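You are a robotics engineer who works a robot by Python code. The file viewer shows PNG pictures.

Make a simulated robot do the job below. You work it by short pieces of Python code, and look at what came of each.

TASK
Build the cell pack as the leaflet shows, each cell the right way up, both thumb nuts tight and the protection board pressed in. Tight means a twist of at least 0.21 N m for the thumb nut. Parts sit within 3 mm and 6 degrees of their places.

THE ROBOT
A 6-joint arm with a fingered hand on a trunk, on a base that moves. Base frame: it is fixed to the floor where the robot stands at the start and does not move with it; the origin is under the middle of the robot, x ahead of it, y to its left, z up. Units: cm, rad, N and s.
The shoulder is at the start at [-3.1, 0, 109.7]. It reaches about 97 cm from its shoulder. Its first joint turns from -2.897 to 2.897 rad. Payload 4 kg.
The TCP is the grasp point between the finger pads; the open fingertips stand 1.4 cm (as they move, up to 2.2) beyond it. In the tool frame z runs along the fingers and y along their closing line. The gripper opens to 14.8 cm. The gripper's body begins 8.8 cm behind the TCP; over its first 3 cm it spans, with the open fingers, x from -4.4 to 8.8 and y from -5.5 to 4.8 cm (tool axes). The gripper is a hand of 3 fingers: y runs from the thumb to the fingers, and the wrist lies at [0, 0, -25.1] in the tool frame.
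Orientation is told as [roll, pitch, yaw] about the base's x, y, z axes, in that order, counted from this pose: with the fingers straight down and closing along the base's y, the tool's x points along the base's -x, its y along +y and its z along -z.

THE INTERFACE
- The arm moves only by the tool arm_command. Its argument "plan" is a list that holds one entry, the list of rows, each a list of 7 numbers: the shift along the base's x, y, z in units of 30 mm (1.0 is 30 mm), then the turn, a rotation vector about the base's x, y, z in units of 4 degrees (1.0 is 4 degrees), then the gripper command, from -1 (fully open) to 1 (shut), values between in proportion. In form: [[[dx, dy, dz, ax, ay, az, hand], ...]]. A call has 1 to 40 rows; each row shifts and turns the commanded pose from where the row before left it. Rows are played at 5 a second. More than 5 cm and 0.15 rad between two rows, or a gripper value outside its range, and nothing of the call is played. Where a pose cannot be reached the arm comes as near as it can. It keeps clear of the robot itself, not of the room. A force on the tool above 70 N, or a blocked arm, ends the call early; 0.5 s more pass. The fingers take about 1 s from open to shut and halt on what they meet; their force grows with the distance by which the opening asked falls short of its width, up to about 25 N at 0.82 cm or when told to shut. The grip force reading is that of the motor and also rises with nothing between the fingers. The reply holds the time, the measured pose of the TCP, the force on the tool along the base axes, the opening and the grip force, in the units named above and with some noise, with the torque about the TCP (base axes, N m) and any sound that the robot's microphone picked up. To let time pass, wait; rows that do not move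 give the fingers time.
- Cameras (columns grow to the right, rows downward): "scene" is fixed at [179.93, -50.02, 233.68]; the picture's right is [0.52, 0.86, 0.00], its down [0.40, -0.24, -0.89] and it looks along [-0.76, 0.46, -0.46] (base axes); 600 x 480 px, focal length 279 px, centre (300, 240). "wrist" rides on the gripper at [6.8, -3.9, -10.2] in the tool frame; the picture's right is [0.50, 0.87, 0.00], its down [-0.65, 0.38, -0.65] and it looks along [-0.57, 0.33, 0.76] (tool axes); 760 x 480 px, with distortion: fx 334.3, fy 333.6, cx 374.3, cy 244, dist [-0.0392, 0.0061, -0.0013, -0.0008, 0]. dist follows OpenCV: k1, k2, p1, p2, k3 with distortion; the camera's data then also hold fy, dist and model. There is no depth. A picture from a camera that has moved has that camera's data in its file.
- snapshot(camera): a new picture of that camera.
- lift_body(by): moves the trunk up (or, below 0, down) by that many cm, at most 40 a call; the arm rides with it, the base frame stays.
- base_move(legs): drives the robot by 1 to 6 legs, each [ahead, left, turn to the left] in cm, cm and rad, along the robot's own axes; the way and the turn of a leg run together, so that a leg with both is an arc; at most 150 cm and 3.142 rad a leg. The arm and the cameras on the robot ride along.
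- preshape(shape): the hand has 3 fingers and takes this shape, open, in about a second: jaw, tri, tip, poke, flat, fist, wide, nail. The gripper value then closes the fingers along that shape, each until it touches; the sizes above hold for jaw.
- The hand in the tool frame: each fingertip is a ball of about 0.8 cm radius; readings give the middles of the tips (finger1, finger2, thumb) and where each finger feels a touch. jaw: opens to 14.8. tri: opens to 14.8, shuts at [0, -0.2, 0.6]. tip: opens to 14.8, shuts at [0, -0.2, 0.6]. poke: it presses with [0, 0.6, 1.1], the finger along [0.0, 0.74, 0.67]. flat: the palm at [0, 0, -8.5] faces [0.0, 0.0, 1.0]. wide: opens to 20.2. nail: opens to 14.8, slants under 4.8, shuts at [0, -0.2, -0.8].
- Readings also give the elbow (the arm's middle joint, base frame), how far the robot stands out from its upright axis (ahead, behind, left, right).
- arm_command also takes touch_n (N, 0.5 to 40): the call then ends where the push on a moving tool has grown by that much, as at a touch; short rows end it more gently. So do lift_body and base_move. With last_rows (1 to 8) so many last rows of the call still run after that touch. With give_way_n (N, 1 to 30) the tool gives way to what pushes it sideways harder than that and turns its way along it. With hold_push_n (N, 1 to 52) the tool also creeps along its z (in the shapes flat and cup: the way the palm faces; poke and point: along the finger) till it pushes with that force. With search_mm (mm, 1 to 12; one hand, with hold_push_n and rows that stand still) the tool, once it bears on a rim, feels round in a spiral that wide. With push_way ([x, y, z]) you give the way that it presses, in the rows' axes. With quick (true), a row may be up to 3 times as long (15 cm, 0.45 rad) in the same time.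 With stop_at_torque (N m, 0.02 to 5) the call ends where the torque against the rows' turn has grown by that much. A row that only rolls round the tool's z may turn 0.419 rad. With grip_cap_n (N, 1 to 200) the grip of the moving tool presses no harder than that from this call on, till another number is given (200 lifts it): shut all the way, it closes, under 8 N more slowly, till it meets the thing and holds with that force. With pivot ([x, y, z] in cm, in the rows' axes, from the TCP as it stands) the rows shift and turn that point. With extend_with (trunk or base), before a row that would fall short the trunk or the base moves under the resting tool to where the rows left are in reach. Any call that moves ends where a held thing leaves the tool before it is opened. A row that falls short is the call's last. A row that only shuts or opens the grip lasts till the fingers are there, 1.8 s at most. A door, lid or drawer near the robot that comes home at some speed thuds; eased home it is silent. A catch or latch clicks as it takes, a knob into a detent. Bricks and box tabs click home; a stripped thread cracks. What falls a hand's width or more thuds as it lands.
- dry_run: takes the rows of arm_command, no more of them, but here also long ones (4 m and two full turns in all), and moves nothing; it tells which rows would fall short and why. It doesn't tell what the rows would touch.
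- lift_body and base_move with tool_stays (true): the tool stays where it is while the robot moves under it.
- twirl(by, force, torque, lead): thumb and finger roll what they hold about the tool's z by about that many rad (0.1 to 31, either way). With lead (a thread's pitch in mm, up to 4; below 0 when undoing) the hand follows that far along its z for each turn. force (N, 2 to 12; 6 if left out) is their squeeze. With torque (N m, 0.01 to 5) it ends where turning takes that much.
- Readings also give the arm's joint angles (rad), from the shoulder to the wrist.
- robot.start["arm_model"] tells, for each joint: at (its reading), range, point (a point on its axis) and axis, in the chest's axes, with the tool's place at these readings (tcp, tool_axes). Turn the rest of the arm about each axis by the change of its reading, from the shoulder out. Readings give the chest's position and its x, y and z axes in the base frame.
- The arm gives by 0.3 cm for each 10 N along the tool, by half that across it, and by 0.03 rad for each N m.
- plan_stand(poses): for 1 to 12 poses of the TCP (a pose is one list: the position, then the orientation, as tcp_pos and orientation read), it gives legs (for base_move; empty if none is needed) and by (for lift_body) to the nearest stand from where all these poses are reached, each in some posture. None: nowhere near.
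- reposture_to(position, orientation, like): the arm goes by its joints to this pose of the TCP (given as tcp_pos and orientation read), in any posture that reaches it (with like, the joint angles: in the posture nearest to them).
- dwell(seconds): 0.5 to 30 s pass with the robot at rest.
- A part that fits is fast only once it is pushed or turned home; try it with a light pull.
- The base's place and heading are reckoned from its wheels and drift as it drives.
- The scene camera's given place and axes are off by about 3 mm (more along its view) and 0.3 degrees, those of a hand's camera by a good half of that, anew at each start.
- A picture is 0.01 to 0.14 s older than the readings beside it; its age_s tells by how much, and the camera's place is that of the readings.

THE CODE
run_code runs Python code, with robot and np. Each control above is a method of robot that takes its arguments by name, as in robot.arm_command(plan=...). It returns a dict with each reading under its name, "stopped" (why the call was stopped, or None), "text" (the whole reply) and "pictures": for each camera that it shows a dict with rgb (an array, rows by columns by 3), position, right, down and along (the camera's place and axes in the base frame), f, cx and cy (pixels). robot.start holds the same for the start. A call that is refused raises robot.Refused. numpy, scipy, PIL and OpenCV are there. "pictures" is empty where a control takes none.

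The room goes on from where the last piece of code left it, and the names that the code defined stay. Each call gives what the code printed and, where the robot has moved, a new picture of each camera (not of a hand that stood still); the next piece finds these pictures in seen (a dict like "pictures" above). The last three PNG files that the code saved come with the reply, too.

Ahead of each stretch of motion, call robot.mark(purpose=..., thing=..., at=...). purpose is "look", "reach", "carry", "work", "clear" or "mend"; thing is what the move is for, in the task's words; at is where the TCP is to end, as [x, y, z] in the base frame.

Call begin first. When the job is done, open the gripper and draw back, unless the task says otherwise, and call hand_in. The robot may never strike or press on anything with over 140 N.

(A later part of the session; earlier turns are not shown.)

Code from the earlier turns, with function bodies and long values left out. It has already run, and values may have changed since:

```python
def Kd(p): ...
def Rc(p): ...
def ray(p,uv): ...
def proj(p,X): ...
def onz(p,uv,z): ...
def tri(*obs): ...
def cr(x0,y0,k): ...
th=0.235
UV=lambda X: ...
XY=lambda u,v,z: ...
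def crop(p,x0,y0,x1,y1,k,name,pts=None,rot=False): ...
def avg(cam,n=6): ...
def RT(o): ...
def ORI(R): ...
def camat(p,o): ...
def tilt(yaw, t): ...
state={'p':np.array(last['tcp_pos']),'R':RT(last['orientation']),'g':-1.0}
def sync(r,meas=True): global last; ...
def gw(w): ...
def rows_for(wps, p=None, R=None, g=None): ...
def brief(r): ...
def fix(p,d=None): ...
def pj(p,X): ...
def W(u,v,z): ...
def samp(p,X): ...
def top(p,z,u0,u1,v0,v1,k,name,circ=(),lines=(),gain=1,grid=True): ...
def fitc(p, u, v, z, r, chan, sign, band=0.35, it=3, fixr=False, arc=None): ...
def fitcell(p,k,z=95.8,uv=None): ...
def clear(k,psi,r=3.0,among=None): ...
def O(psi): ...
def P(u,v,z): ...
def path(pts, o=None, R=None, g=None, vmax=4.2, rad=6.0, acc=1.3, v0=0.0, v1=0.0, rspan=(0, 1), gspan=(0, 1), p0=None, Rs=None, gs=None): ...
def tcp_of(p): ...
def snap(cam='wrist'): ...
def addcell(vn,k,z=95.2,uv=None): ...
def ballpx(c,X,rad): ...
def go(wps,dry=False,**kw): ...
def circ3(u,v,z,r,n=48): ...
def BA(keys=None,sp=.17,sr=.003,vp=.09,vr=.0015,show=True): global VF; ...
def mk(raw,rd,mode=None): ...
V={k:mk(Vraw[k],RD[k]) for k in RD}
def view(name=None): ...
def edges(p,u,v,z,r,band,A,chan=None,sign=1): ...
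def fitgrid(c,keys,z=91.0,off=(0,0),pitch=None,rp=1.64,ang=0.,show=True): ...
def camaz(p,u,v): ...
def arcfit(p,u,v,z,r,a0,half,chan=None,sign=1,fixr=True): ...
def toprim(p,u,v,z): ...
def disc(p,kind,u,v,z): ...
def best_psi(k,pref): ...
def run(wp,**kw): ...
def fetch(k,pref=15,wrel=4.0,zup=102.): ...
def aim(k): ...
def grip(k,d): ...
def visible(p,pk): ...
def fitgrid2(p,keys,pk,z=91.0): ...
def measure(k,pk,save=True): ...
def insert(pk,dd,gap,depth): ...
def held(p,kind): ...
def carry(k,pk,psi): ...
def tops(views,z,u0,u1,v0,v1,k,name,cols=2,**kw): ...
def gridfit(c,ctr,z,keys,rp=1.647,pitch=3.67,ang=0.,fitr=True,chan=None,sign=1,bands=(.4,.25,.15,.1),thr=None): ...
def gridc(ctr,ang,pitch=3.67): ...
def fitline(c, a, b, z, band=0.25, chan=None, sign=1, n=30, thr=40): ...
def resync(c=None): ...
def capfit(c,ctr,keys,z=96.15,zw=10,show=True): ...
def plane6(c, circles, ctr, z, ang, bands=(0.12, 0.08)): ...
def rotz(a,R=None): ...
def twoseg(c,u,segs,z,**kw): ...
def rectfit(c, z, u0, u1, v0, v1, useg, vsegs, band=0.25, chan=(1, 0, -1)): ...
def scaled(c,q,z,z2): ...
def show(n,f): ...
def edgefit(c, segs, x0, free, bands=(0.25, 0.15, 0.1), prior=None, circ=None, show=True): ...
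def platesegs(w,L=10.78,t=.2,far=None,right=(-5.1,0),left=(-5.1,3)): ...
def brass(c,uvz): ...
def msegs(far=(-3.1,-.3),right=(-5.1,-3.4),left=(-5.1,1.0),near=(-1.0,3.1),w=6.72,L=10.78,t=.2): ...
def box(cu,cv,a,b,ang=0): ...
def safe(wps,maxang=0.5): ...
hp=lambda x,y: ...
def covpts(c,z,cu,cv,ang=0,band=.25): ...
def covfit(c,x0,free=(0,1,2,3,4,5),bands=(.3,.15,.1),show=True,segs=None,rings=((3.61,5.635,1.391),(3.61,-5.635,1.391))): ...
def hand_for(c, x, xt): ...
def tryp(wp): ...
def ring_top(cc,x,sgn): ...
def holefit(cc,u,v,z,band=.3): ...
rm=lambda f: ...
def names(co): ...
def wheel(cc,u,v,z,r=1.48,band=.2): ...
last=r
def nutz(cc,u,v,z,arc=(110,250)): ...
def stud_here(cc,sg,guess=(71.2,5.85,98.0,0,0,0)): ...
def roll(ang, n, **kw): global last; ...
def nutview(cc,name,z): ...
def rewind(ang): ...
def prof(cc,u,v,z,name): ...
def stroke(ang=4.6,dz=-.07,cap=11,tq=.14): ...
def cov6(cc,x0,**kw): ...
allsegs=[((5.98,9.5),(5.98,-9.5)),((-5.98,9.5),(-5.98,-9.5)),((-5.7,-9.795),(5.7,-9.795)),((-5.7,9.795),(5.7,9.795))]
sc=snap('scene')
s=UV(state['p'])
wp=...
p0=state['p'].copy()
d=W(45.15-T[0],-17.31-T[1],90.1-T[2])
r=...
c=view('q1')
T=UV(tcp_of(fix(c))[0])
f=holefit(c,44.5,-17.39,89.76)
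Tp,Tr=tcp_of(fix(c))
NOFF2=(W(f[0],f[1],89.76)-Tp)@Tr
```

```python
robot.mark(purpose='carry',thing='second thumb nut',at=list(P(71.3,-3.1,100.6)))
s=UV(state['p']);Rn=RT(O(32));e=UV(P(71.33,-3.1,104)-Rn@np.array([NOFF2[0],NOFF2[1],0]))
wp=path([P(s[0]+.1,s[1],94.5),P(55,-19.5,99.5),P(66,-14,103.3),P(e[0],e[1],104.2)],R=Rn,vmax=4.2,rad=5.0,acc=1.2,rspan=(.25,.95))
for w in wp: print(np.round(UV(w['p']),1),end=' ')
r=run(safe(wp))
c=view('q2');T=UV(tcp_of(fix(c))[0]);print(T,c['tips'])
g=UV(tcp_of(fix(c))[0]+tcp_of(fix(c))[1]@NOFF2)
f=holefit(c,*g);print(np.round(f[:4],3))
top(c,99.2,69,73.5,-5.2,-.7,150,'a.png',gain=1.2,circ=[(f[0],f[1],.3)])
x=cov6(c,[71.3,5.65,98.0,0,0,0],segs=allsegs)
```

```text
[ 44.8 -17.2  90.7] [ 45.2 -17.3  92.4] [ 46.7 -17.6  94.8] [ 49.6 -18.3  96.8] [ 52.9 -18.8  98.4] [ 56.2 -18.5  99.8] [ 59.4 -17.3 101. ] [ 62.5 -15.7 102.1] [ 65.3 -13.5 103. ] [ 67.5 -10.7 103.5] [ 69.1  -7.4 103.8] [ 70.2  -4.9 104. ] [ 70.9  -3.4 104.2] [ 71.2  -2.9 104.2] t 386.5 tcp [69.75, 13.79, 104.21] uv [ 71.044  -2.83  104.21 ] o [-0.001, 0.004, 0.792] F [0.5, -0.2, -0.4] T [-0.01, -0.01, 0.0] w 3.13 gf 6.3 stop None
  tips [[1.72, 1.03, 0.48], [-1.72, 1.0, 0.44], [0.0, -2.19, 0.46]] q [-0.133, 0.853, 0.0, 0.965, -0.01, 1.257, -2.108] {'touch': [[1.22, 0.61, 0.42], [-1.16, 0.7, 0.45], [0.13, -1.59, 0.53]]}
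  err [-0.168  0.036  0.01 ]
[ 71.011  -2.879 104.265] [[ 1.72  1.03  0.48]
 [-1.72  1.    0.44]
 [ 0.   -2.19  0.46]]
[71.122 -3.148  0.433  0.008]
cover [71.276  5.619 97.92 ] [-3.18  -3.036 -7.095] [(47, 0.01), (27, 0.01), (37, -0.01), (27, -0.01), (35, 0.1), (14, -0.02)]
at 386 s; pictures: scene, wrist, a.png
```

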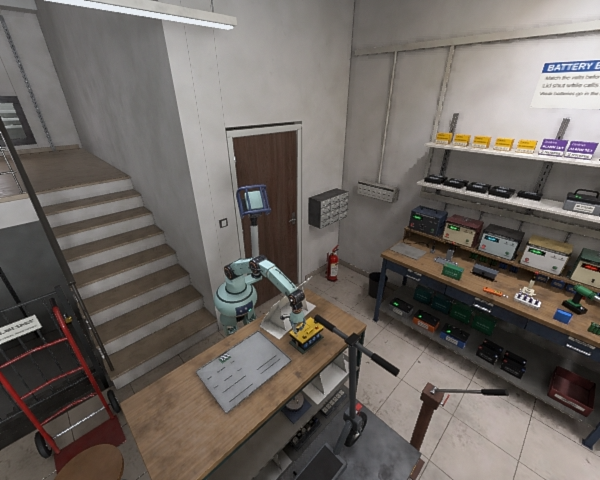

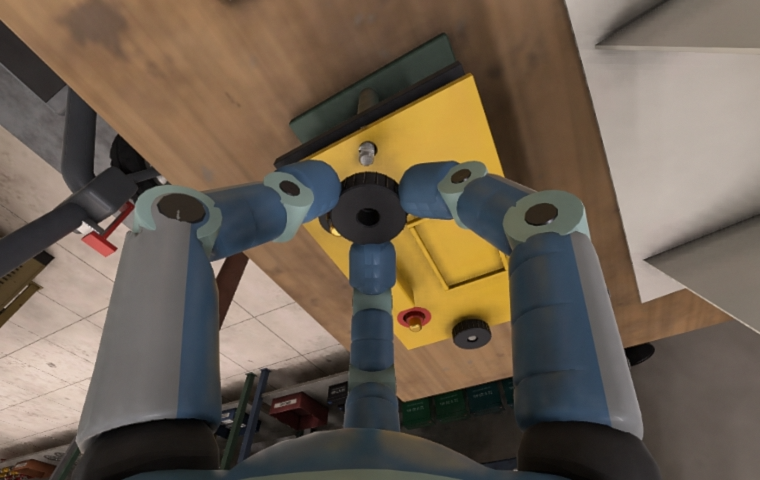

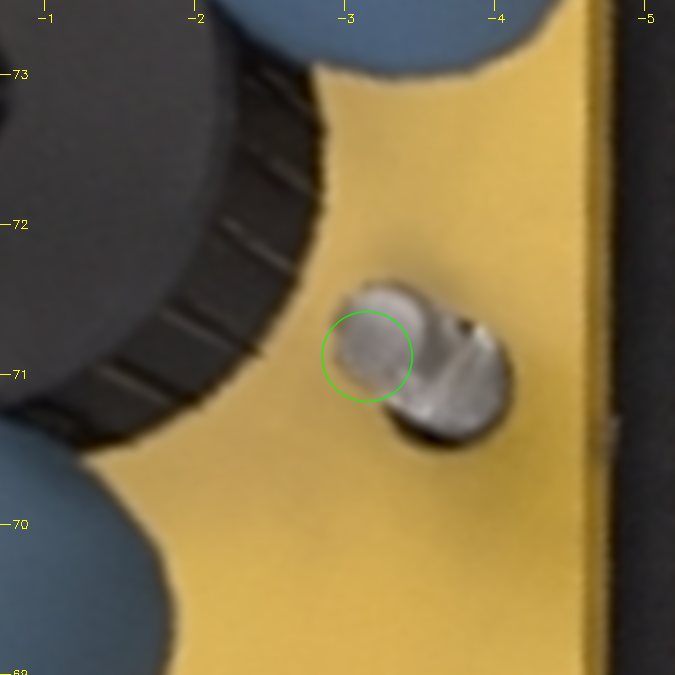

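```python
az=np.degrees(camaz(fix(c),71.25,-3.2))
ft=fitc(c,71.27,-3.23,99.15,.3,(1,1,-2),-1,band=.15,arc=(az+110,az+250),fixr=True);print('tip',np.round(ft[:4],3))
fb=fitc(c,71.25,-3.2,97.95,.46,(1,1,-1),-1,band=.15,arc=(az-80,az+80),fixr=True);print('base',np.round(fb[:4],3))
tu=np.array([(fb[0]+2*ft[0])/3,(fb[1]+2*ft[1])/3]);dd=tu-np.array(f[:2]);print(dd)
assert np.linalg.norm(dd)<.3
p0=state['p'].copy();d=W(dd[0],dd[1],0)
r=run(safe([dict(p=p0+d*min(1,z/1.2)+[0,0,-z]) for z in (.6,1.5,2.3,2.7,3.0,3.25,3.5,3.75,4.0,4.2)]),touch_n=2.5)
if r['stopped']: sync(r)
c=view('q3');T=UV(tcp_of(fix(c))[0]);print(T,c['tips'])
nutview(c,'q3',T[2]-.3)
crop(c,300,140,450,270,6,'a.png')
```

```text
tip [71.299 -3.209  0.3    0.005]
base [71.224 -3.218  0.46   0.005]
[ 0.151 -0.064]
t 389.3 tcp [70.01, 13.8, 100.09] uv [ 71.299  -2.881 100.09 ] o [0.001, 0.004, 0.792] F [-1.4, 2.1, -0.7] T [0.04, -0.02, 0.01] w 3.03 gf 7.1 stop None
  tips [[1.72, 1.03, 0.48], [-1.73, 1.13, 0.56], [0.0, -2.19, 0.46]] q [-0.129, 0.901, 0.0, 0.997, -0.009, 1.178, -2.11] {'touch': [[1.22, 0.74, 0.53], [-1.17, 0.79, 0.52], [-0.04, -1.58, 0.51]]}
  err [-0.065  0.049  0.09 ]
[ 71.303  -2.901 100.09 ] [[ 1.72  1.03  0.48]
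 [-1.73  1.13  0.56]
 [ 0.   -2.19  0.46]]
q3 [71.34 -3.14] tan 0.728 [(-1.74, -1.3), (-1.6, -0.9), (-1.4, -3.9), (-0.44, -4.3), (0.12, 17.7), (0.44, -12.8), (1.48, -1.6), (1.98, 5.2), (2.24, -5.6)]
at 389 s; pictures: scene, wrist, a.png
```

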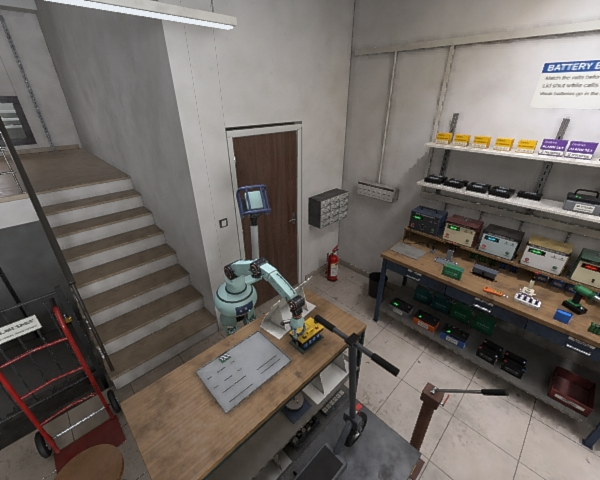

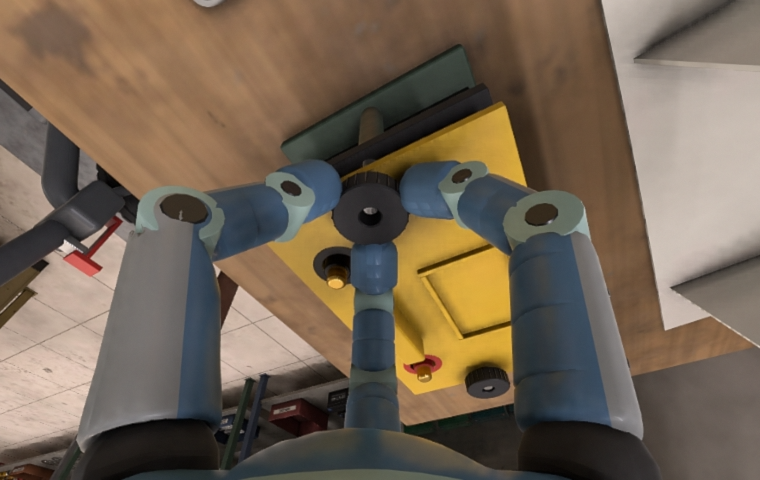

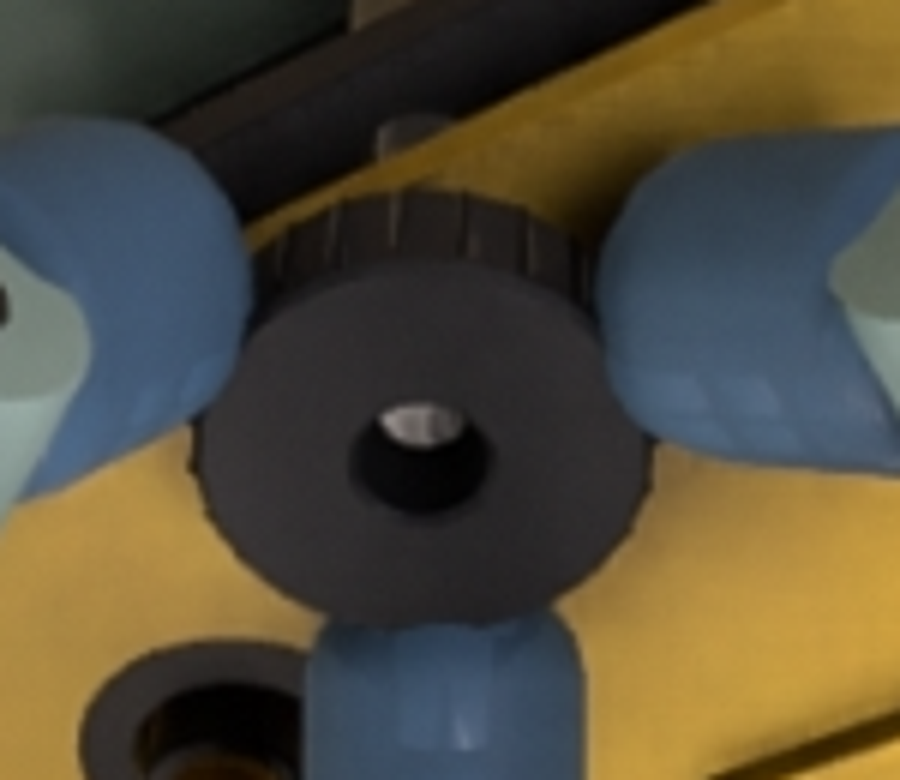

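```python
robot.mark(purpose='work',thing='second thumb nut',at=list(P(71.3,-2.95,99.55)))
r=roll(4.7,16,stop_at_torque=0.12,hold_push_n=2.5)
c=view('q4');T=UV(tcp_of(fix(c))[0]);print(T,c['tips'])
nutview(c,'q4',T[2]-.3)
crop(c,300,140,450,270,6,'a.png')
```

```text
t 393.1 uv [71.29 -3.04 99.87] o [0.003, 0.0, 2.368] F [-1.8, -1.3, 1.8] T [-0.02, 0.0, 0.02] w 3.11 gf 9.3 J7 2.595 stop None ['touch: [[1.21, 0.83, 0.5], [-1.21, 0.66, 0.45], [0.11, -1.67, 0.46]]']
[71.276 -3.076 99.942] [[ 1.72  1.03  0.48]
 [-1.69  0.99  0.38]
 [-0.03 -2.01  0.47]]
q4 [71.41 -2.99] tan 0.742 [(-1.7, -1.9), (-1.38, -4.2), (-1.24, 0.6), (-0.7, 0.5), (-0.44, -5.0), (0.1, 18.6), (0.34, 5.5), (0.46, -22.9), (0.76, -0.5), (0.98, -0.6), (1.44, -3.2), (2.0, 3.5), (2.12, -0.5), (2.34, 0.6)]
at 393 s; pictures: scene, wrist, a.png
```

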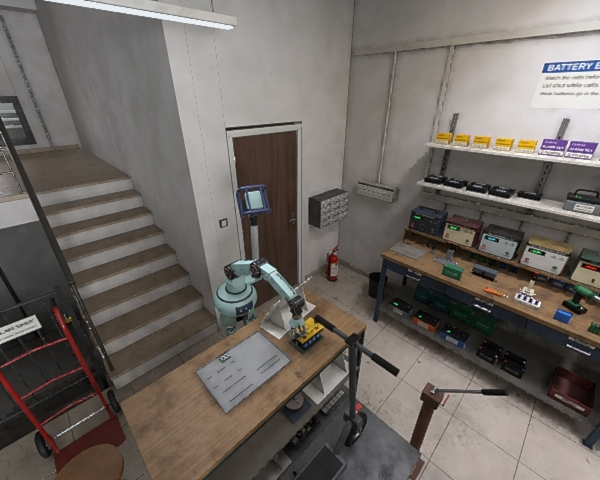

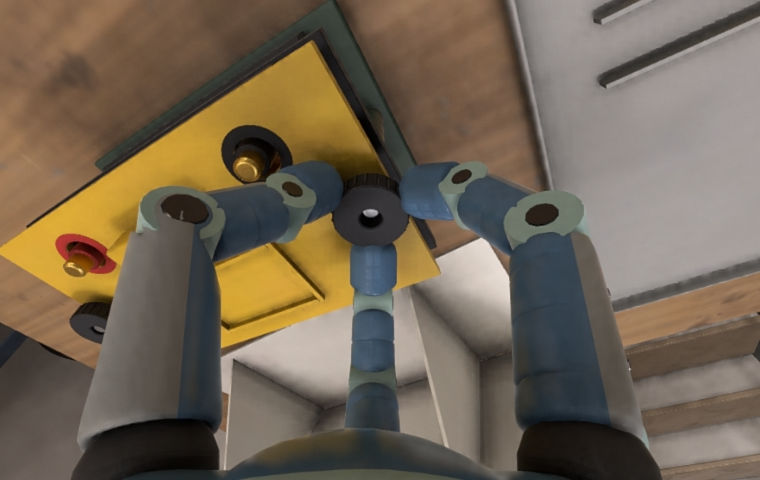

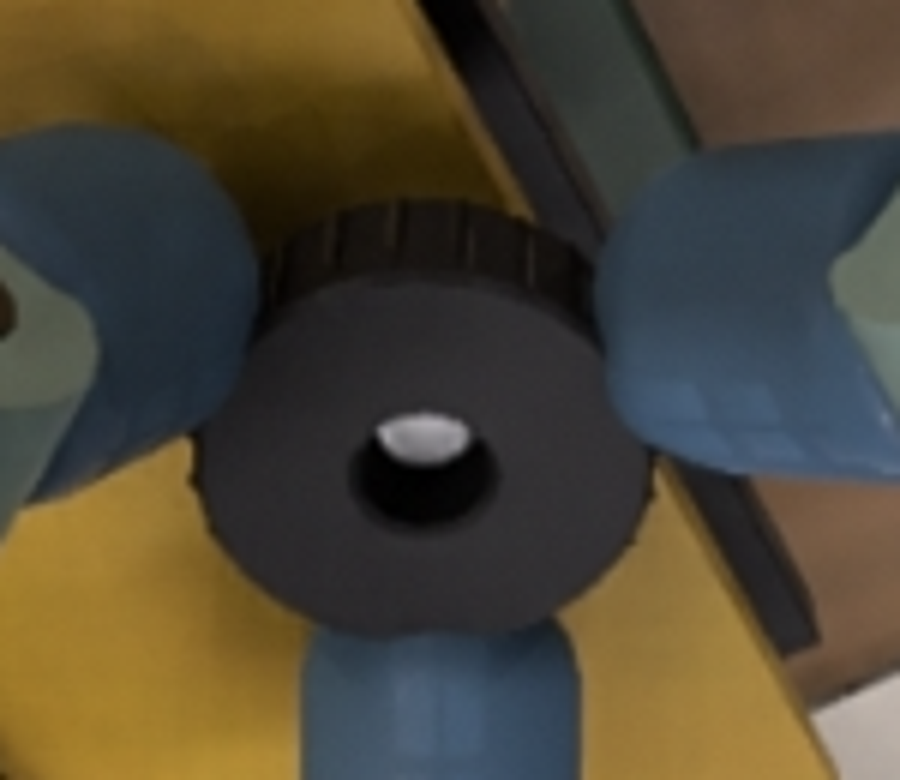

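```python
def stroke(ang=4.9,z=None,cap=9,tq=.14,step=.38,**kw):
    p=state['p'].copy()
    if z is not None: p[2]=z
    go([dict(g=gw(3.8),p=p)])
    j7=last['joint angles'][-1];back=j7-(2.6-ang)
    roll(-back,int(np.ceil(back/.41)))
    go([dict(g=1),dict(n=3)],grip_cap_n=cap)
    return roll(ang,int(np.ceil(ang/step)),stop_at_torque=tq,**kw)
print(UV(state['p']))
r=stroke(z=99.9,hold_push_n=2)
c=view('q5');T=UV(tcp_of(fix(c))[0]);nutview(c,'q5',99.6)
```

```text
[71.291 -3.043 99.87 ]
t 394.2 tcp [70.04, 13.65, 99.87] uv [71.293 -3.034 99.87 ] o [0.001, 0.001, 2.369] F [-0.7, 1.0, -0.3] T [0.05, -0.01, 0.01] w 3.71 gf 0.0 stop None
  tips [[2.1, 1.19, 0.55], [-2.11, 1.3, 0.43], [-0.02, -2.55, 0.58]] q [-0.129, 0.899, 0.0, 1.004, -0.012, 1.171, 2.594] {}
  err [ 0.002  0.01  -0.03 ]
t 397.1 uv [71.29 -2.89 99.8 ] o [-0.003, 0.0, 0.988] F [-0.2, 0.2, -0.3] T [-0.02, 0.02, 0.01] w 3.74 gf 0.1 J7 -2.307 stop None []
t 398.6 tcp [70.01, 13.76, 99.79] uv [71.29 -2.92 99.79] o [-0.002, 0.002, 0.984] F [-0.2, 0.0, 0.5] T [-0.04, 0.0, -0.01] w 2.5 gf 8.9 stop None
  tips [[1.75, 1.02, 0.6], [-1.81, 0.99, 0.55], [0.04, -2.15, 0.68]] q [-0.129, 0.897, 0.0, 1.007, -0.012, 1.168, -2.302] {'touch': [[1.2, 0.85, 0.55], [-1.21, 0.67, 0.65], [-0.01, -1.46, 0.56]]}
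  err [-0.001  0.124 -0.11 ]
t 401.7 uv [71.34 -2.97 99.7 ] o [-0.004, -0.001, 2.365] F [3.8, -0.2, 0.4] T [-0.02, -0.04, 0.05] w 2.56 gf 9.2 J7 2.597 stop None ['touch: [[1.27, 0.82, 0.61], [-1.2, 0.73, 0.45], [-0.03, -1.52, 0.57]]']
q5 [71.38 -2.95] tan 0.745 [(-1.76, -1.1), (-1.48, -4.9), (-0.52, -4.5), (-0.42, -5.0), (0.0, 26.4), (0.18, 2.2), (0.34, 2.8), (0.46, -22.7), (1.48, -2.4), (1.98, 3.2), (2.34, 0.9)]
at 402 s; pictures: scene, wrist
```

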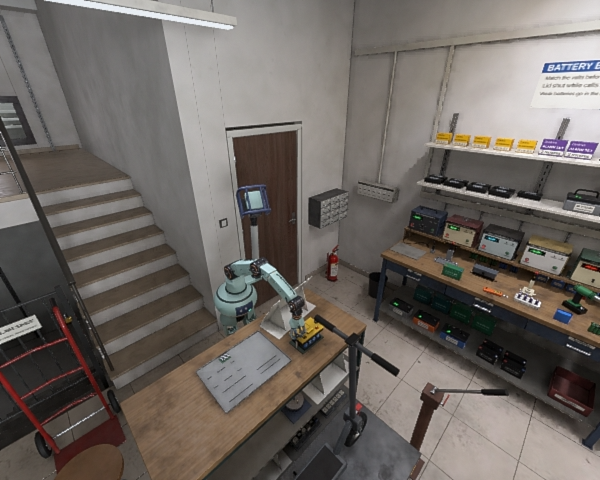

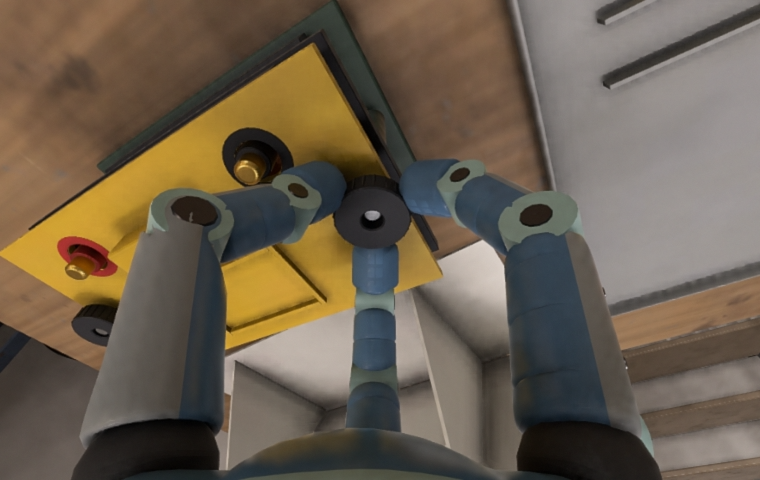

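```python
for i,z in enumerate((99.7,99.62,99.58)):
    r=stroke(z=z)
    c=view('q%d'%(6+i));nutview(c,'q%d'%(6+i),99.5-.1*i)
    if r['stopped']: break
x=cov6(c,[71.4,5.9,97.95,0,0,0],segs=allsegs)
```

```text
t 402.9 tcp [69.85, 13.82, 99.72] uv [71.148 -2.824 99.72 ] o [0.001, -0.005, 2.369] F [0.2, -0.1, 0.2] T [0.01, -0.01, 0.0] w 3.9 gf 0.2 stop None
  tips [[2.36, 1.41, 0.62], [-2.25, 1.27, 0.47], [-0.01, -2.69, 0.59]] q [-0.129, 0.899, 0.0, 1.011, -0.007, 1.164, 2.592] {}
  err [-0.191  0.148  0.02 ]
t 405.8 uv [71.1  -2.86 99.75] o [0.01, -0.004, 0.979] F [-0.3, -0.3, -0.4] T [0.03, 0.02, 0.01] w 3.9 gf 0.1 J7 -2.306 stop None []
t 407.4 tcp [69.81, 13.77, 99.68] uv [71.097 -2.863 99.68 ] o [0.009, -0.006, 0.969] F [-1.2, 0.3, -0.5] T [-0.01, 0.02, -0.02] w 2.81 gf 5.9 stop None
  tips [[1.69, 1.06, 0.54], [-1.72, 1.04, 0.54], [0.01, -2.19, 0.48]] q [-0.126, 0.899, 0.0, 1.012, 0.002, 1.164, -2.3] {'touch': [[1.25, 0.62, 0.41], [-1.27, 0.62, 0.54], [-0.05, -1.67, 0.56]]}
  err [-0.241  0.109 -0.02 ]
t 410.4 uv [71.34 -3.06 99.6 ] o [0.001, -0.001, 2.356] F [0.7, -3.8, -0.6] T [-0.01, 0.01, 0.03] w 2.76 gf 8.8 J7 2.606 stop None ['touch: [[1.17, 0.74, 0.52], [-1.28, 0.7, 0.53], [-0.13, -1.56, 0.57]]']
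q6 [71.41 -2.98] tan 0.756 [(-1.72, -0.9), (-1.48, -8.0), (-0.54, -3.1), (-0.42, -5.8), (-0.04, 24.4), (0.44, -14.2), (1.42, -1.9), (1.48, -2.0), (2.0, 3.3), (2.34, 1.1)]
t 411.7 tcp [70.07, 13.68, 99.62] uv [71.329 -3.011 99.62 ] o [-0.002, 0.0, 2.361] F [-0.6, 0.6, -0.3] T [-0.01, 0.02, -0.01] w 3.76 gf 0.1 stop None
  tips [[2.26, 1.4, 0.63], [-2.32, 1.26, 0.55], [0.03, -2.72, 0.61]] q [-0.129, 0.902, 0.0, 1.009, -0.009, 1.161, 2.602] {}
  err [-0.009 -0.039  0.   ]
t 414.5 uv [71.3  -2.8  99.59] o [0.003, -0.002, 0.982] F [0.0, -0.4, -0.1] T [0.03, -0.01, -0.03] w 3.81 gf 0.1 J7 -2.306 stop None []
t 416.0 tcp [70.01, 13.86, 99.57] uv [71.313 -2.822 99.57 ] o [0.004, -0.001, 0.977] F [1.0, -0.7, -0.4] T [-0.05, -0.04, 0.01] w 2.63 gf 8.9 stop None
  tips [[1.71, 1.04, 0.57], [-1.79, 0.96, 0.52], [0.01, -2.12, 0.64]] q [-0.127, 0.902, 0.0, 1.009, -0.007, 1.162, -2.3] {'touch': [[1.32, 0.7, 0.57], [-1.21, 0.81, 0.48], [0.01, -1.47, 0.56]]}
  err [-0.026  0.15  -0.05 ]
t 419.1 uv [71.38 -3.06 99.48] o [-0.003, 0.003, 2.359] F [3.7, 0.6, -0.5] T [0.03, -0.03, 0.01] w 2.6 gf 8.6 J7 2.604 stop None ['touch: [[1.21, 0.77, 0.61], [-1.33, 0.69, 0.65], [0.01, -1.62, 0.69]]']
q7 [71.47 -2.98] tan 0.743 [(-1.74, -0.7), (-1.48, -7.9), (-0.52, -4.7), (-0.42, -6.0), (-0.12, 24.6), (0.28, -2.8), (0.46, -23.1), (1.4, -1.4), (1.5, -3.3), (1.88, -0.5), (1.98, 4.0), (2.34, 1.5)]
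t 420.1 tcp [70.03, 13.69, 99.58] uv [71.293 -2.992 99.58 ] o [-0.001, 0.005, 2.363] F [-0.1, 0.1, 0.1] T [-0.03, 0.0, 0.0] w 3.85 gf 0.1 stop None
  tips [[2.3, 1.3, 0.63], [-2.18, 1.32, 0.62], [-0.01, -2.67, 0.64]] q [-0.129, 0.897, 0.0, 1.018, -0.012, 1.155, 2.599] {}
  err [-0.046 -0.02   0.   ]
t 422.9 uv [71.3  -3.11 99.75] o [0.004, -0.005, 0.977] F [-0.7, -0.8, 0.5] T [0.0, 0.02, 0.04] w 3.81 gf 0.0 J7 -2.304 stop None []
t 424.3 tcp [70.06, 13.55, 99.73] uv [71.289 -3.135 99.73 ] o [0.003, -0.005, 0.973] F [1.0, 0.1, 0.1] T [-0.03, -0.05, -0.04] w 2.48 gf 6.4 stop None
  tips [[1.67, 0.96, 0.61], [-1.79, 1.11, 0.6], [0.07, -2.21, 0.61]] q [-0.126, 0.899, 0.0, 1.012, -0.003, 1.159, -2.297] {'touch': [[1.14, 0.7, 0.59], [-1.28, 0.68, 0.51], [-0.16, -1.53, 0.65]]}
  err [-0.049 -0.163  0.15 ]
t 427.3 uv [71.33 -3.02 99.42] o [-0.005, 0.001, 2.357] F [1.7, -0.9, 0.3] T [0.01, -0.02, 0.02] w 2.52 gf 8.5 J7 2.602 stop None ['touch: [[1.2, 0.74, 0.63], [-1.32, 0.67, 0.6], [-0.11, -1.54, 0.6]]']
q8 [71.52 -2.98] tan 0.736 [(-1.84, -1.0), (-1.48, -5.6), (-0.66, 0.7), (-0.54, -4.4), (-0.44, -6.0), (-0.22, 27.6), (0.2, -3.6), (0.36, -25.8), (0.8, -0.6), (1.48, -3.7), (1.96, 3.9), (2.34, 2.3)]
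cover [71.521  5.757 97.924] [-0.454 -5.277 -6.317] [(74, 0.04), (60, -0.01), (46, 0.02), (22, -0.06), (33, 0.13), (29, 1.44)]
at 427 s; pictures: scene, wrist
```

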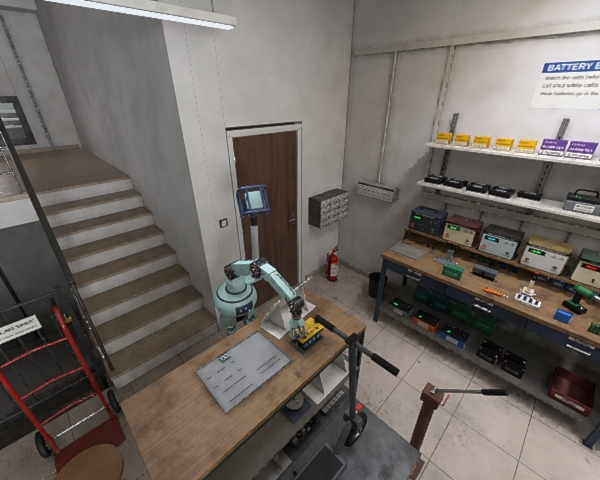

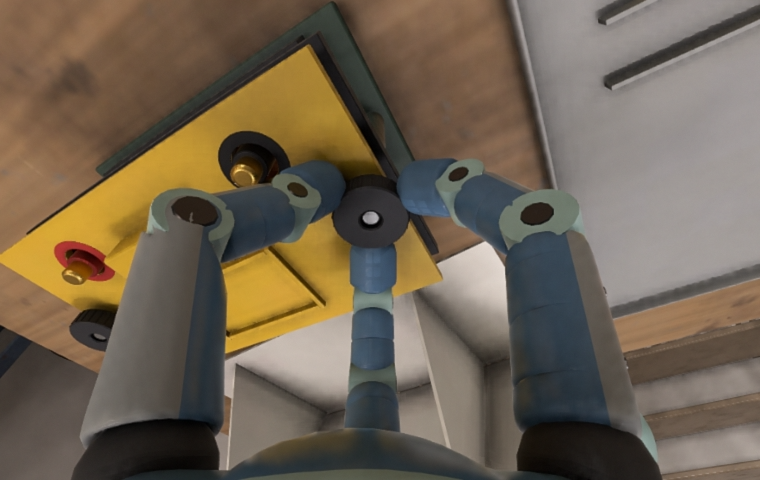

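```python
r=stroke(ang=4.5,z=99.6,cap=18,tq=.15,step=.17)
c=view('q9');nutview(c,'q9',99.25)
x=cov6(c,[71.3,5.75,97.95,0,0,0],segs=allsegs)
print(r['text'])
```

```text
t 428.3 tcp [69.97, 13.73, 99.63] uv [71.244 -2.939 99.63 ] o [-0.007, 0.001, 2.362] F [0.0, -0.5, -0.5] T [-0.02, 0.0, 0.0] w 3.73 gf 0.1 stop None
  tips [[2.31, 1.31, 0.64], [-2.28, 1.33, 0.62], [-0.05, -2.78, 0.62]] q [-0.129, 0.895, 0.0, 1.021, -0.009, 1.152, 2.601] {}
  err [-0.095  0.033  0.03 ]
t 431.2 uv [71.28 -2.95 99.58] o [0.002, 0.0, 0.579] F [-0.4, 0.1, 0.6] T [-0.01, -0.01, -0.04] w 3.75 gf 0.2 J7 -1.902 stop None []
t 432.9 tcp [70.05, 13.64, 99.47] uv [71.301 -3.046 99.47 ] o [0.001, -0.001, 0.576] F [2.6, -2.0, 0.6] T [-0.02, -0.03, -0.01] w 2.36 gf 18.2 stop None
  tips [[1.64, 1.08, 0.59], [-1.67, 1.02, 0.54], [0.09, -2.03, 0.58]] q [-0.127, 0.902, 0.0, 1.007, -0.007, 1.162, -1.899] {'touch': [[1.26, 0.7, 0.57], [-1.26, 0.7, 0.45], [0.03, -1.52, 0.58]]}
  err [-0.038 -0.073 -0.13 ]
t 436.6 uv [71.3  -3.   99.46] o [0.002, 0.003, -1.663] F [-0.1, 0.9, -1.0] T [0.02, 0.1, 0.12] w 2.39 gf 18.0 J7 0.337 stop stopped in row 14: the torque grew by the amount asked; the commanded pose is now the measured one ['touch: [[1.33, 0.66, 0.69], [-1.33, 0.81, 0.4], [-0.07, -1.61, 0.78]]']
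q9 [71.18 -2.96] tan 0.742 [(-1.74, -0.9), (-1.58, -1.4), (-1.38, -6.0), (-0.44, -4.7), (-0.24, 17.1), (0.34, -10.2), (1.48, -3.3), (1.68, -0.7), (1.96, 6.9), (2.22, 2.5)]
cover [71.209  5.895 97.896] [-0.201 -1.953 -7.85 ] [(26, 0.01), (27, -0.01), (22, -0.08), 0, 0, (28, 0.02)]
clock: 436.6
tcp_pos: [70.04, 13.68, 99.46]
orientation: [0.002, 0.003, -1.663]
ft_force: [-0.1, 0.9, -1.0]
ft_torque: [0.02, 0.1, 0.12]
width: 2.39
grip_force: 18.0
shape: tip
fingertips: [[1.66, 0.93, 0.62], [-1.7, 1.09, 0.5], [-0.01, -1.96, 0.66]]
touch: [[1.33, 0.66, 0.69], [-1.33, 0.81, 0.4], [-0.07, -1.61, 0.78]]
joint angles: [-0.127, 0.901, 0.0, 1.012, -0.007, 1.157, 0.337]
elbow: [37.74, 5.36, 134.68]
joints allow a turn about the tool's z of: [2.618, -3.316]
trunk travel left (down, up): [-31.6, 0.1]
robot x, y, heading: [6.39, -2.03, 0.113]
stands out: [70.2, 26.0, 34.9, 26.0]
chest position: [2.89, -2.75, 117.08]
chest axes: [[0.9907, 0.1169, -0.0691], [-0.1172, 0.9931, -0.0001], [0.0687, 0.0082, 0.9976]]
stops so far: 1
stopped in row 14: the torque grew by the amount asked; the commanded pose is now the measured one
at 437 s; pictures: scene, wrist
```

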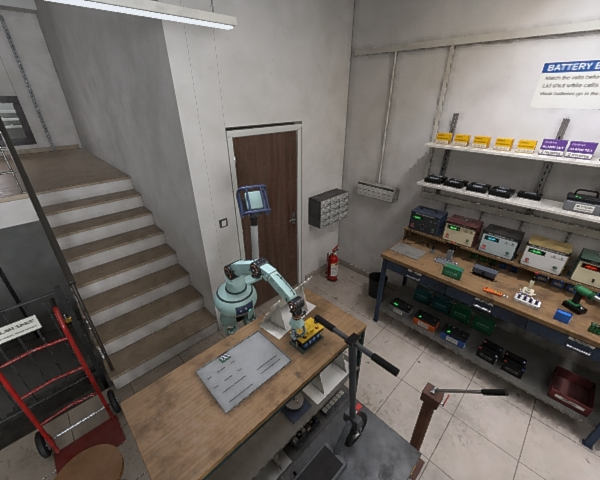

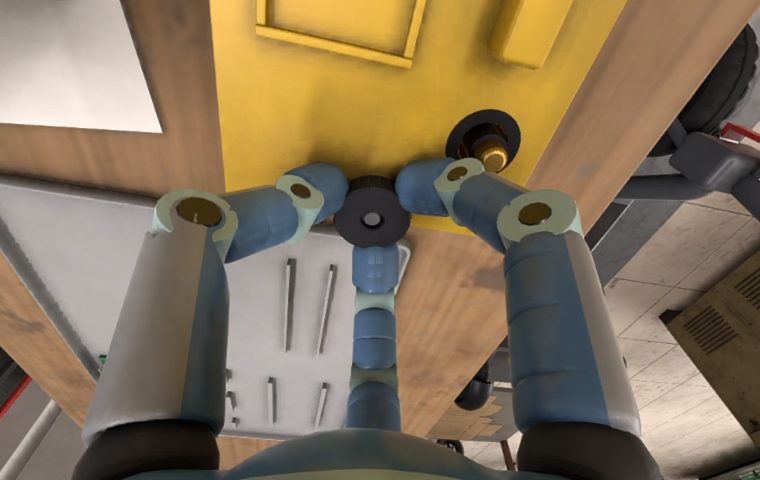

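```python
r=roll(1.5,30,stop_at_torque=0.16)
def torq(n=1):
    global last
    r=robot.dwell(seconds=0.5);last=r;print('dwell T',r['ft_torque'],'F',r.get('mean force'),'J7',r['joint angles'][-1],[l for l in r['text'].split('\n') if 'orque' in l or 'ound' in l]);return r
c=view('q10');x=cov6(c,[71.25,5.85,97.92,0,0,0],segs=allsegs)
print(r['text'])
```

```text
t 439.1 uv [71.33 -2.99 99.5 ] o [-0.006, 0.005, -1.898] F [2.5, 0.9, 0.3] T [0.02, 0.04, 0.26] w 2.43 gf 18.2 J7 0.572 stop stopped in row 6: the torque grew by the amount asked; the commanded pose is now the measured one ['touch: [[1.19, 0.68, 0.49], [-1.26, 0.8, 0.5], [-0.17, -1.46, 0.69]]']
cover [71.17   5.909 97.891] [ 2.279 -4.406 -6.075] [(24, 0.03), (27, 0.01), (12, -0.04), 0, 0, (36, 0.07)]
clock: 439.1
tcp_pos: [70.07, 13.7, 99.5]
orientation: [-0.006, 0.005, -1.898]
ft_force: [2.5, 0.9, 0.3]
ft_torque: [0.02, 0.04, 0.26]
width: 2.43
grip_force: 18.2
shape: tip
fingertips: [[1.76, 0.85, 0.5], [-1.7, 1.09, 0.5], [0.02, -2.01, 0.63]]
touch: [[1.19, 0.68, 0.49], [-1.26, 0.8, 0.5], [-0.17, -1.46, 0.69]]
joint angles: [-0.126, 0.906, 0.0, 1.004, -0.002, 1.164, 0.572]
elbow: [37.84, 5.64, 134.8]
joints allow a turn about the tool's z of: [2.443, -3.491]
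trunk travel left (down, up): [-31.6, 0.1]
robot x, y, heading: [6.4, -2.03, 0.113]
stands out: [70.8, 26.0, 34.9, 26.0]
chest position: [2.89, -2.75, 117.08]
chest axes: [[0.9907, 0.1168, -0.0692], [-0.1171, 0.9931, -0.0001], [0.0688, 0.0082, 0.9976]]
stops so far: 1
stopped in row 6: the torque grew by the amount asked; the commanded pose is now the measured one
at 439 s; pictures: scene, wrist
```

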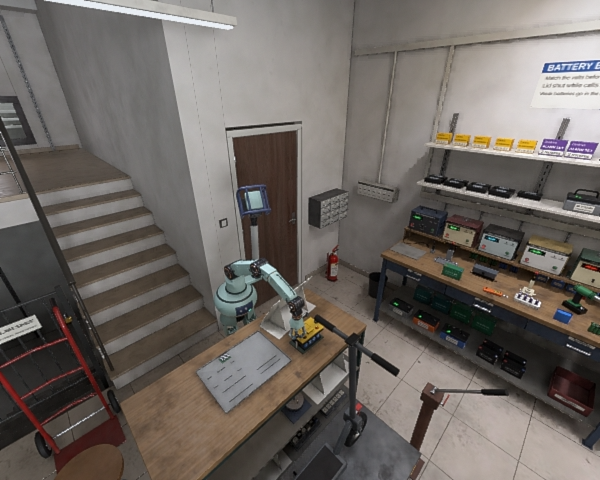

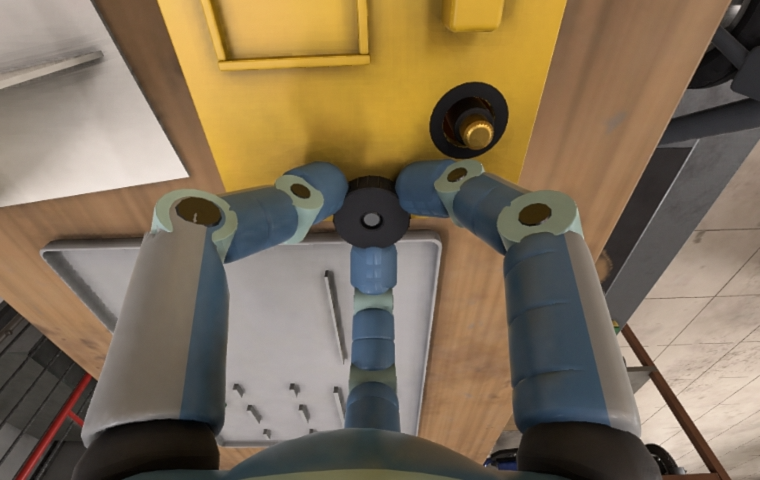

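```python
r=roll(0.075,2)
r=torq()
```

```text
t 439.8 uv [71.33 -3.04 99.48] o [-0.006, 0.006, -1.969] F [2.9, 2.5, -0.4] T [0.0, 0.03, 0.36] w 2.46 gf 18.4 J7 0.641 stop None ['touch: [[1.29, 0.7, 0.48], [-1.38, 0.81, 0.53], [-0.07, -1.65, 0.65]]']
dwell T [0.04, 0.08, 0.37] F [2.27, 2.4, 0.9] J7 0.641 ['ft_torque: [0.04, 0.08, 0.37]']
at 440 s; pictures: scene, wrist
```

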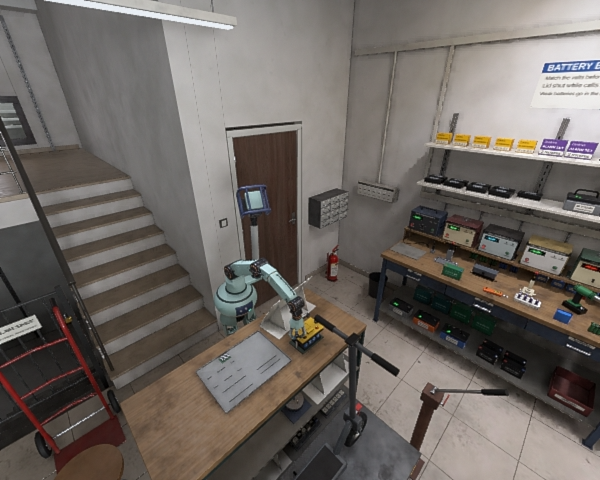

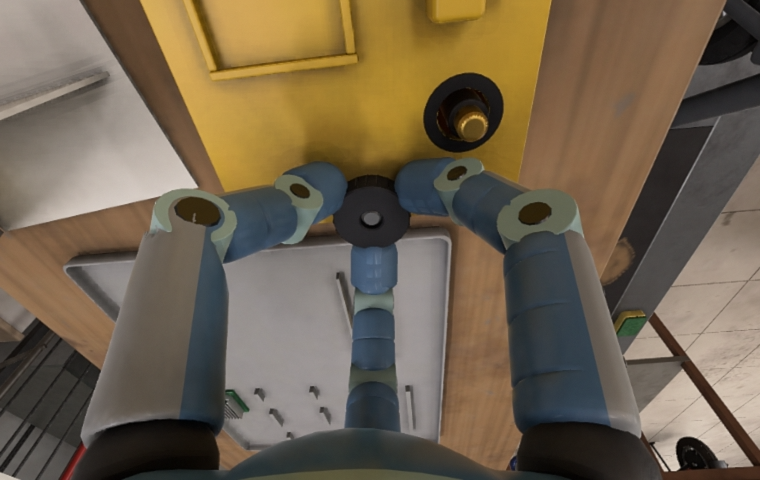

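```python
robot.mark(purpose='clear',thing='second thumb nut',at=list(P(71.3,-2.8,101.3)))
s=UV(state['p'])
r=go(safe([dict(g=gw(3.9)),dict(p=P(s[0],s[1],100.3),R=RT([0,0,last['orientation'][2]]))]))
robot.mark(purpose='reach',thing='first thumb nut',at=list(P(71.35,14.53,99.6)))
wp=path([P(71.3,-2.9,102.3),P(71.35,14.53,102.5),P(71.35,14.53,100.9)],o=O(-55),vmax=3.6,rad=1.6,acc=1.2,rspan=(.08,.88))
for w in wp: print(np.round(UV(w['p']),1),end=' ')
r=run(safe(wp))
c=view('p0');T=UV(tcp_of(fix(c))[0]);print(T,c['tips']);nutview(c,'p0',99.22)
x=cov6(c,[71.15,5.75,97.92,0,0,0],segs=allsegs)
Tp,Tr=tcp_of(fix(c));print('centred nut would show at',UV(Tp+Tr@np.array([.126,-.177,0]))[:2])
```

```text
t 441.8 tcp [70.06, 13.59, 100.14] uv [ 71.299  -3.097 100.14 ] o [0.002, 0.004, -1.981] F [-0.3, -0.3, -0.4] T [-0.04, 0.01, 0.0] w 3.84 gf 0.1 stop None
  tips [[2.43, 1.43, 0.51], [-2.43, 1.44, 0.57], [0.01, -2.72, 0.6]] q [-0.127, 0.892, 0.0, 1.009, -0.009, 1.169, 0.656] {}
  err [-0.035 -0.105 -0.16 ]
[ 71.3  -3.  100.7] [ 71.3  -2.7 101.7] [ 71.3  -1.4 102.3] [ 71.3   0.4 102.3] [ 71.3   2.2 102.4] [ 71.3   3.9 102.4] [ 71.3   5.7 102.4] [ 71.3   7.4 102.4] [ 71.3   9.2 102.4] [ 71.3  10.9 102.5] [ 71.3  12.7 102.5] [ 71.3  14.1 102.1] [ 71.3  14.5 101.3] [ 71.4  14.5 100.9] t 445.1 tcp [65.96, 30.63, 100.96] uv [ 71.279  14.43  100.96 ] o [0.003, 0.0, -0.727] F [0.4, 0.3, -0.4] T [0.03, 0.01, 0.01] w 3.84 gf 0.0 stop None
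  tips [[2.43, 1.43, 0.51], [-2.43, 1.44, 0.57], [0.01, -2.72, 0.6]] q [-0.387, 0.993, 0.0, 0.792, -0.026, 1.292, -0.33] {}
  err [-0.071 -0.1    0.06 ]
[ 71.312  14.428 100.967] [[ 2.43  1.43  0.51]
 [-2.43  1.44  0.57]
 [ 0.01 -2.72  0.6 ]]
p0 [71.2  14.47] tan 0.648 [(-1.6, 1.3), (-1.48, -14.9), (-1.36, 1.2), (-0.44, -4.7), (-0.24, 17.8), (0.22, 1.0), (0.36, -10.4), (1.4, -2.2), (1.8, -1.1), (1.92, 5.4), (2.08, 2.6), (2.32, 1.8)]
cover [71.152  5.834 97.953] [ 1.73   0.309 -5.473] [(53, -0.04), (78, -0.03), (22, 0.01), (42, 0.04), (26, -0.66), (12, 0.38)]
centred nut would show at [71.094 14.43 ]
at 445 s; pictures: scene, wrist
```

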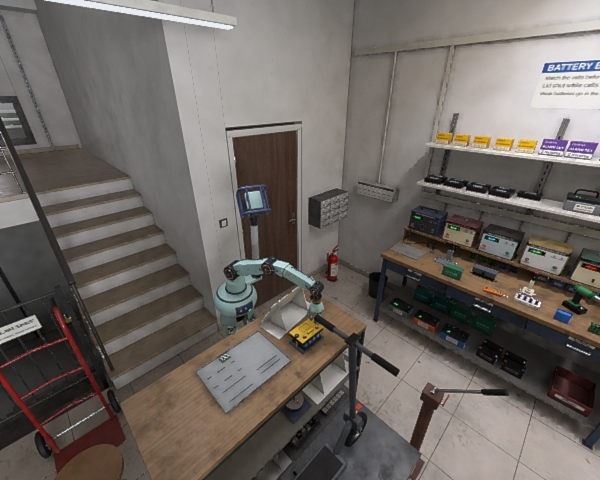

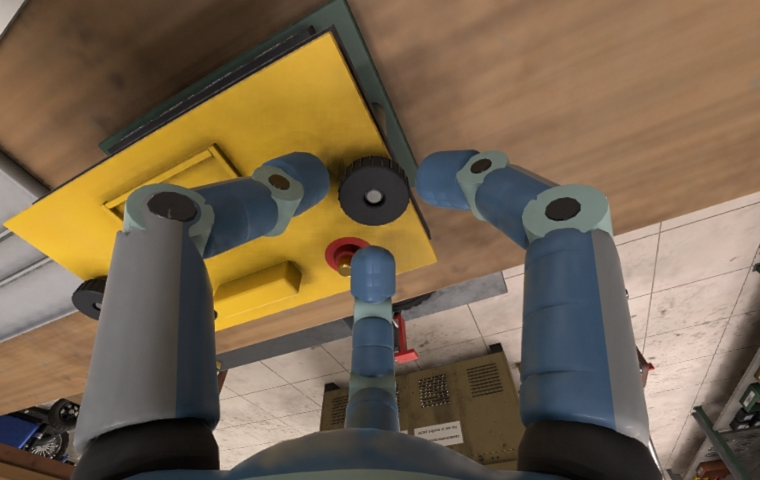

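```python
p0=state['p'].copy();d=W(.1,.04,99.58-100.96)
r=run(safe([dict(p=p0+d*np.array([1,1,.5])),dict(p=p0+d*np.array([1,1,.85])),dict(p=p0+d)]),touch_n=2.5)
assert not r['stopped']
robot.mark(purpose='work',thing='first thumb nut',at=list(P(71.4,14.55,99.55)))
r=go([dict(g=1),dict(n=4)],grip_cap_n=18)
r=roll(2.6,26,stop_at_torque=0.2)
c=view('p1');x=cov6(c,[71.2,5.85,97.92,0,0,0],segs=allsegs)
```

```text
t 446.1 tcp [66.04, 30.86, 99.5] uv [71.41  14.635 99.5  ] o [0.001, 0.0, -0.729] F [0.2, -0.8, 0.3] T [0.0, -0.01, 0.0] w 3.84 gf 0.0 stop None
  tips [[2.43, 1.43, 0.51], [-2.43, 1.44, 0.57], [0.01, -2.72, 0.6]] q [-0.387, 1.011, 0.0, 0.798, -0.026, 1.269, -0.33] {}
  err [-0.04   0.065 -0.02 ]
t 447.6 tcp [66.02, 30.81, 99.45] uv [71.379 14.591 99.45 ] o [0.001, 0.0, -0.729] F [-1.7, -1.6, -0.3] T [-0.03, 0.03, 0.0] w 2.43 gf 18.3 stop None
  tips [[1.76, 0.99, 0.49], [-1.6, 0.94, 0.65], [0.01, -1.9, 0.49]] q [-0.387, 1.012, 0.0, 0.798, -0.028, 1.269, -0.33] {'touch': [[1.43, 0.78, 0.51], [-1.12, 0.68, 0.53], [0.09, -1.5, 0.58]]}
  err [-0.071  0.021 -0.07 ]
t 452.4 uv [71.28 14.57 99.54] o [0.003, 0.0, -2.207] F [-1.5, -1.0, 0.3] T [-0.01, 0.04, 0.13] w 2.4 gf 18.5 J7 1.15 stop stopped in row 16: the torque grew by the amount asked; the commanded pose is now the measured one ['touch: [[1.5, 0.72, 0.47], [-1.05, 0.73, 0.48], [0.09, -1.53, 0.63]]']
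cover [71.299  6.269 97.987] [-5.253 -7.31  -5.601] [(20, -0.07), (45, -0.02), (24, -0.03), (33, 0.05), (18, 0.44), (15, -0.26)]
at 452 s; pictures: scene, wrist
```

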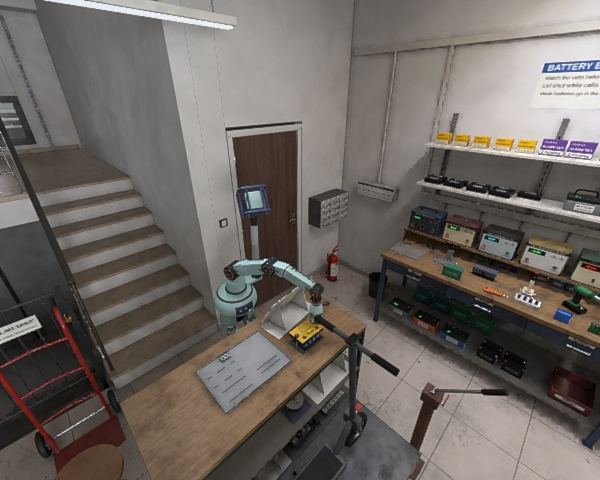

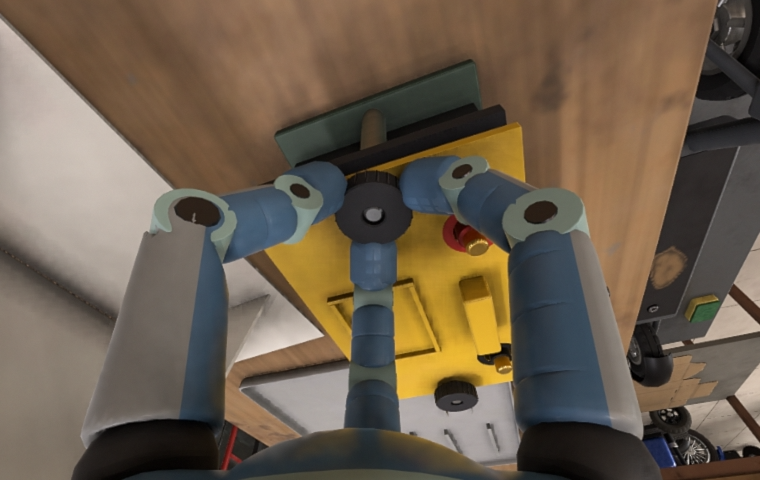

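```python
r=roll(1.2,30,stop_at_torque=0.18)
c=view('p2');x=cov6(c,[71.2,5.95,97.92,0,0,0],segs=allsegs)
print(r['text'])
```

```text
t 455.7 uv [71.26 14.6  99.53] o [-0.002, 0.0, -2.469] F [-0.1, -0.7, -0.9] T [-0.01, 0.05, 0.29] w 2.41 gf 18.0 J7 1.412 stop stopped in row 8: the torque grew by the amount asked; the commanded pose is now the measured one ['touch: [[1.42, 0.71, 0.48], [-1.01, 0.68, 0.47], [0.06, -1.52, 0.59]]']
cover [71.397  6.152 97.92 ] [-4.246  8.236 -3.31 ] [(32, -0.03), (59, -0.01), (17, 0.05), (30, -0.02), (25, 0.1), 0]
clock: 455.7
tcp_pos: [65.9, 30.79, 99.53]
orientation: [-0.002, 0.0, -2.469]
ft_force: [-0.1, -0.7, -0.9]
ft_torque: [-0.01, 0.05, 0.29]
width: 2.41
grip_force: 18.0
shape: tip
fingertips: [[1.75, 0.96, 0.56], [-1.58, 0.9, 0.46], [-0.04, -2.02, 0.62]]
touch: [[1.42, 0.71, 0.48], [-1.01, 0.68, 0.47], [0.06, -1.52, 0.59]]
joint angles: [-0.387, 1.0, 0.0, 0.822, -0.026, 1.255, 1.412]
elbow: [36.13, 14.15, 131.63]
joints allow a turn about the tool's z of: [1.571, -4.363]
trunk travel left (down, up): [-31.6, 0.1]
robot x, y, heading: [6.4, -2.02, 0.113]
stands out: [69.3, 26.0, 35.5, 26.0]
chest position: [2.88, -2.76, 117.08]
chest axes: [[0.9907, 0.1169, -0.069], [-0.1171, 0.9931, 0.0001], [0.0686, 0.008, 0.9976]]
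stops so far: 1
stopped in row 8: the torque grew by the amount asked; the commanded pose is now the measured one
at 456 s; pictures: scene, wrist
```

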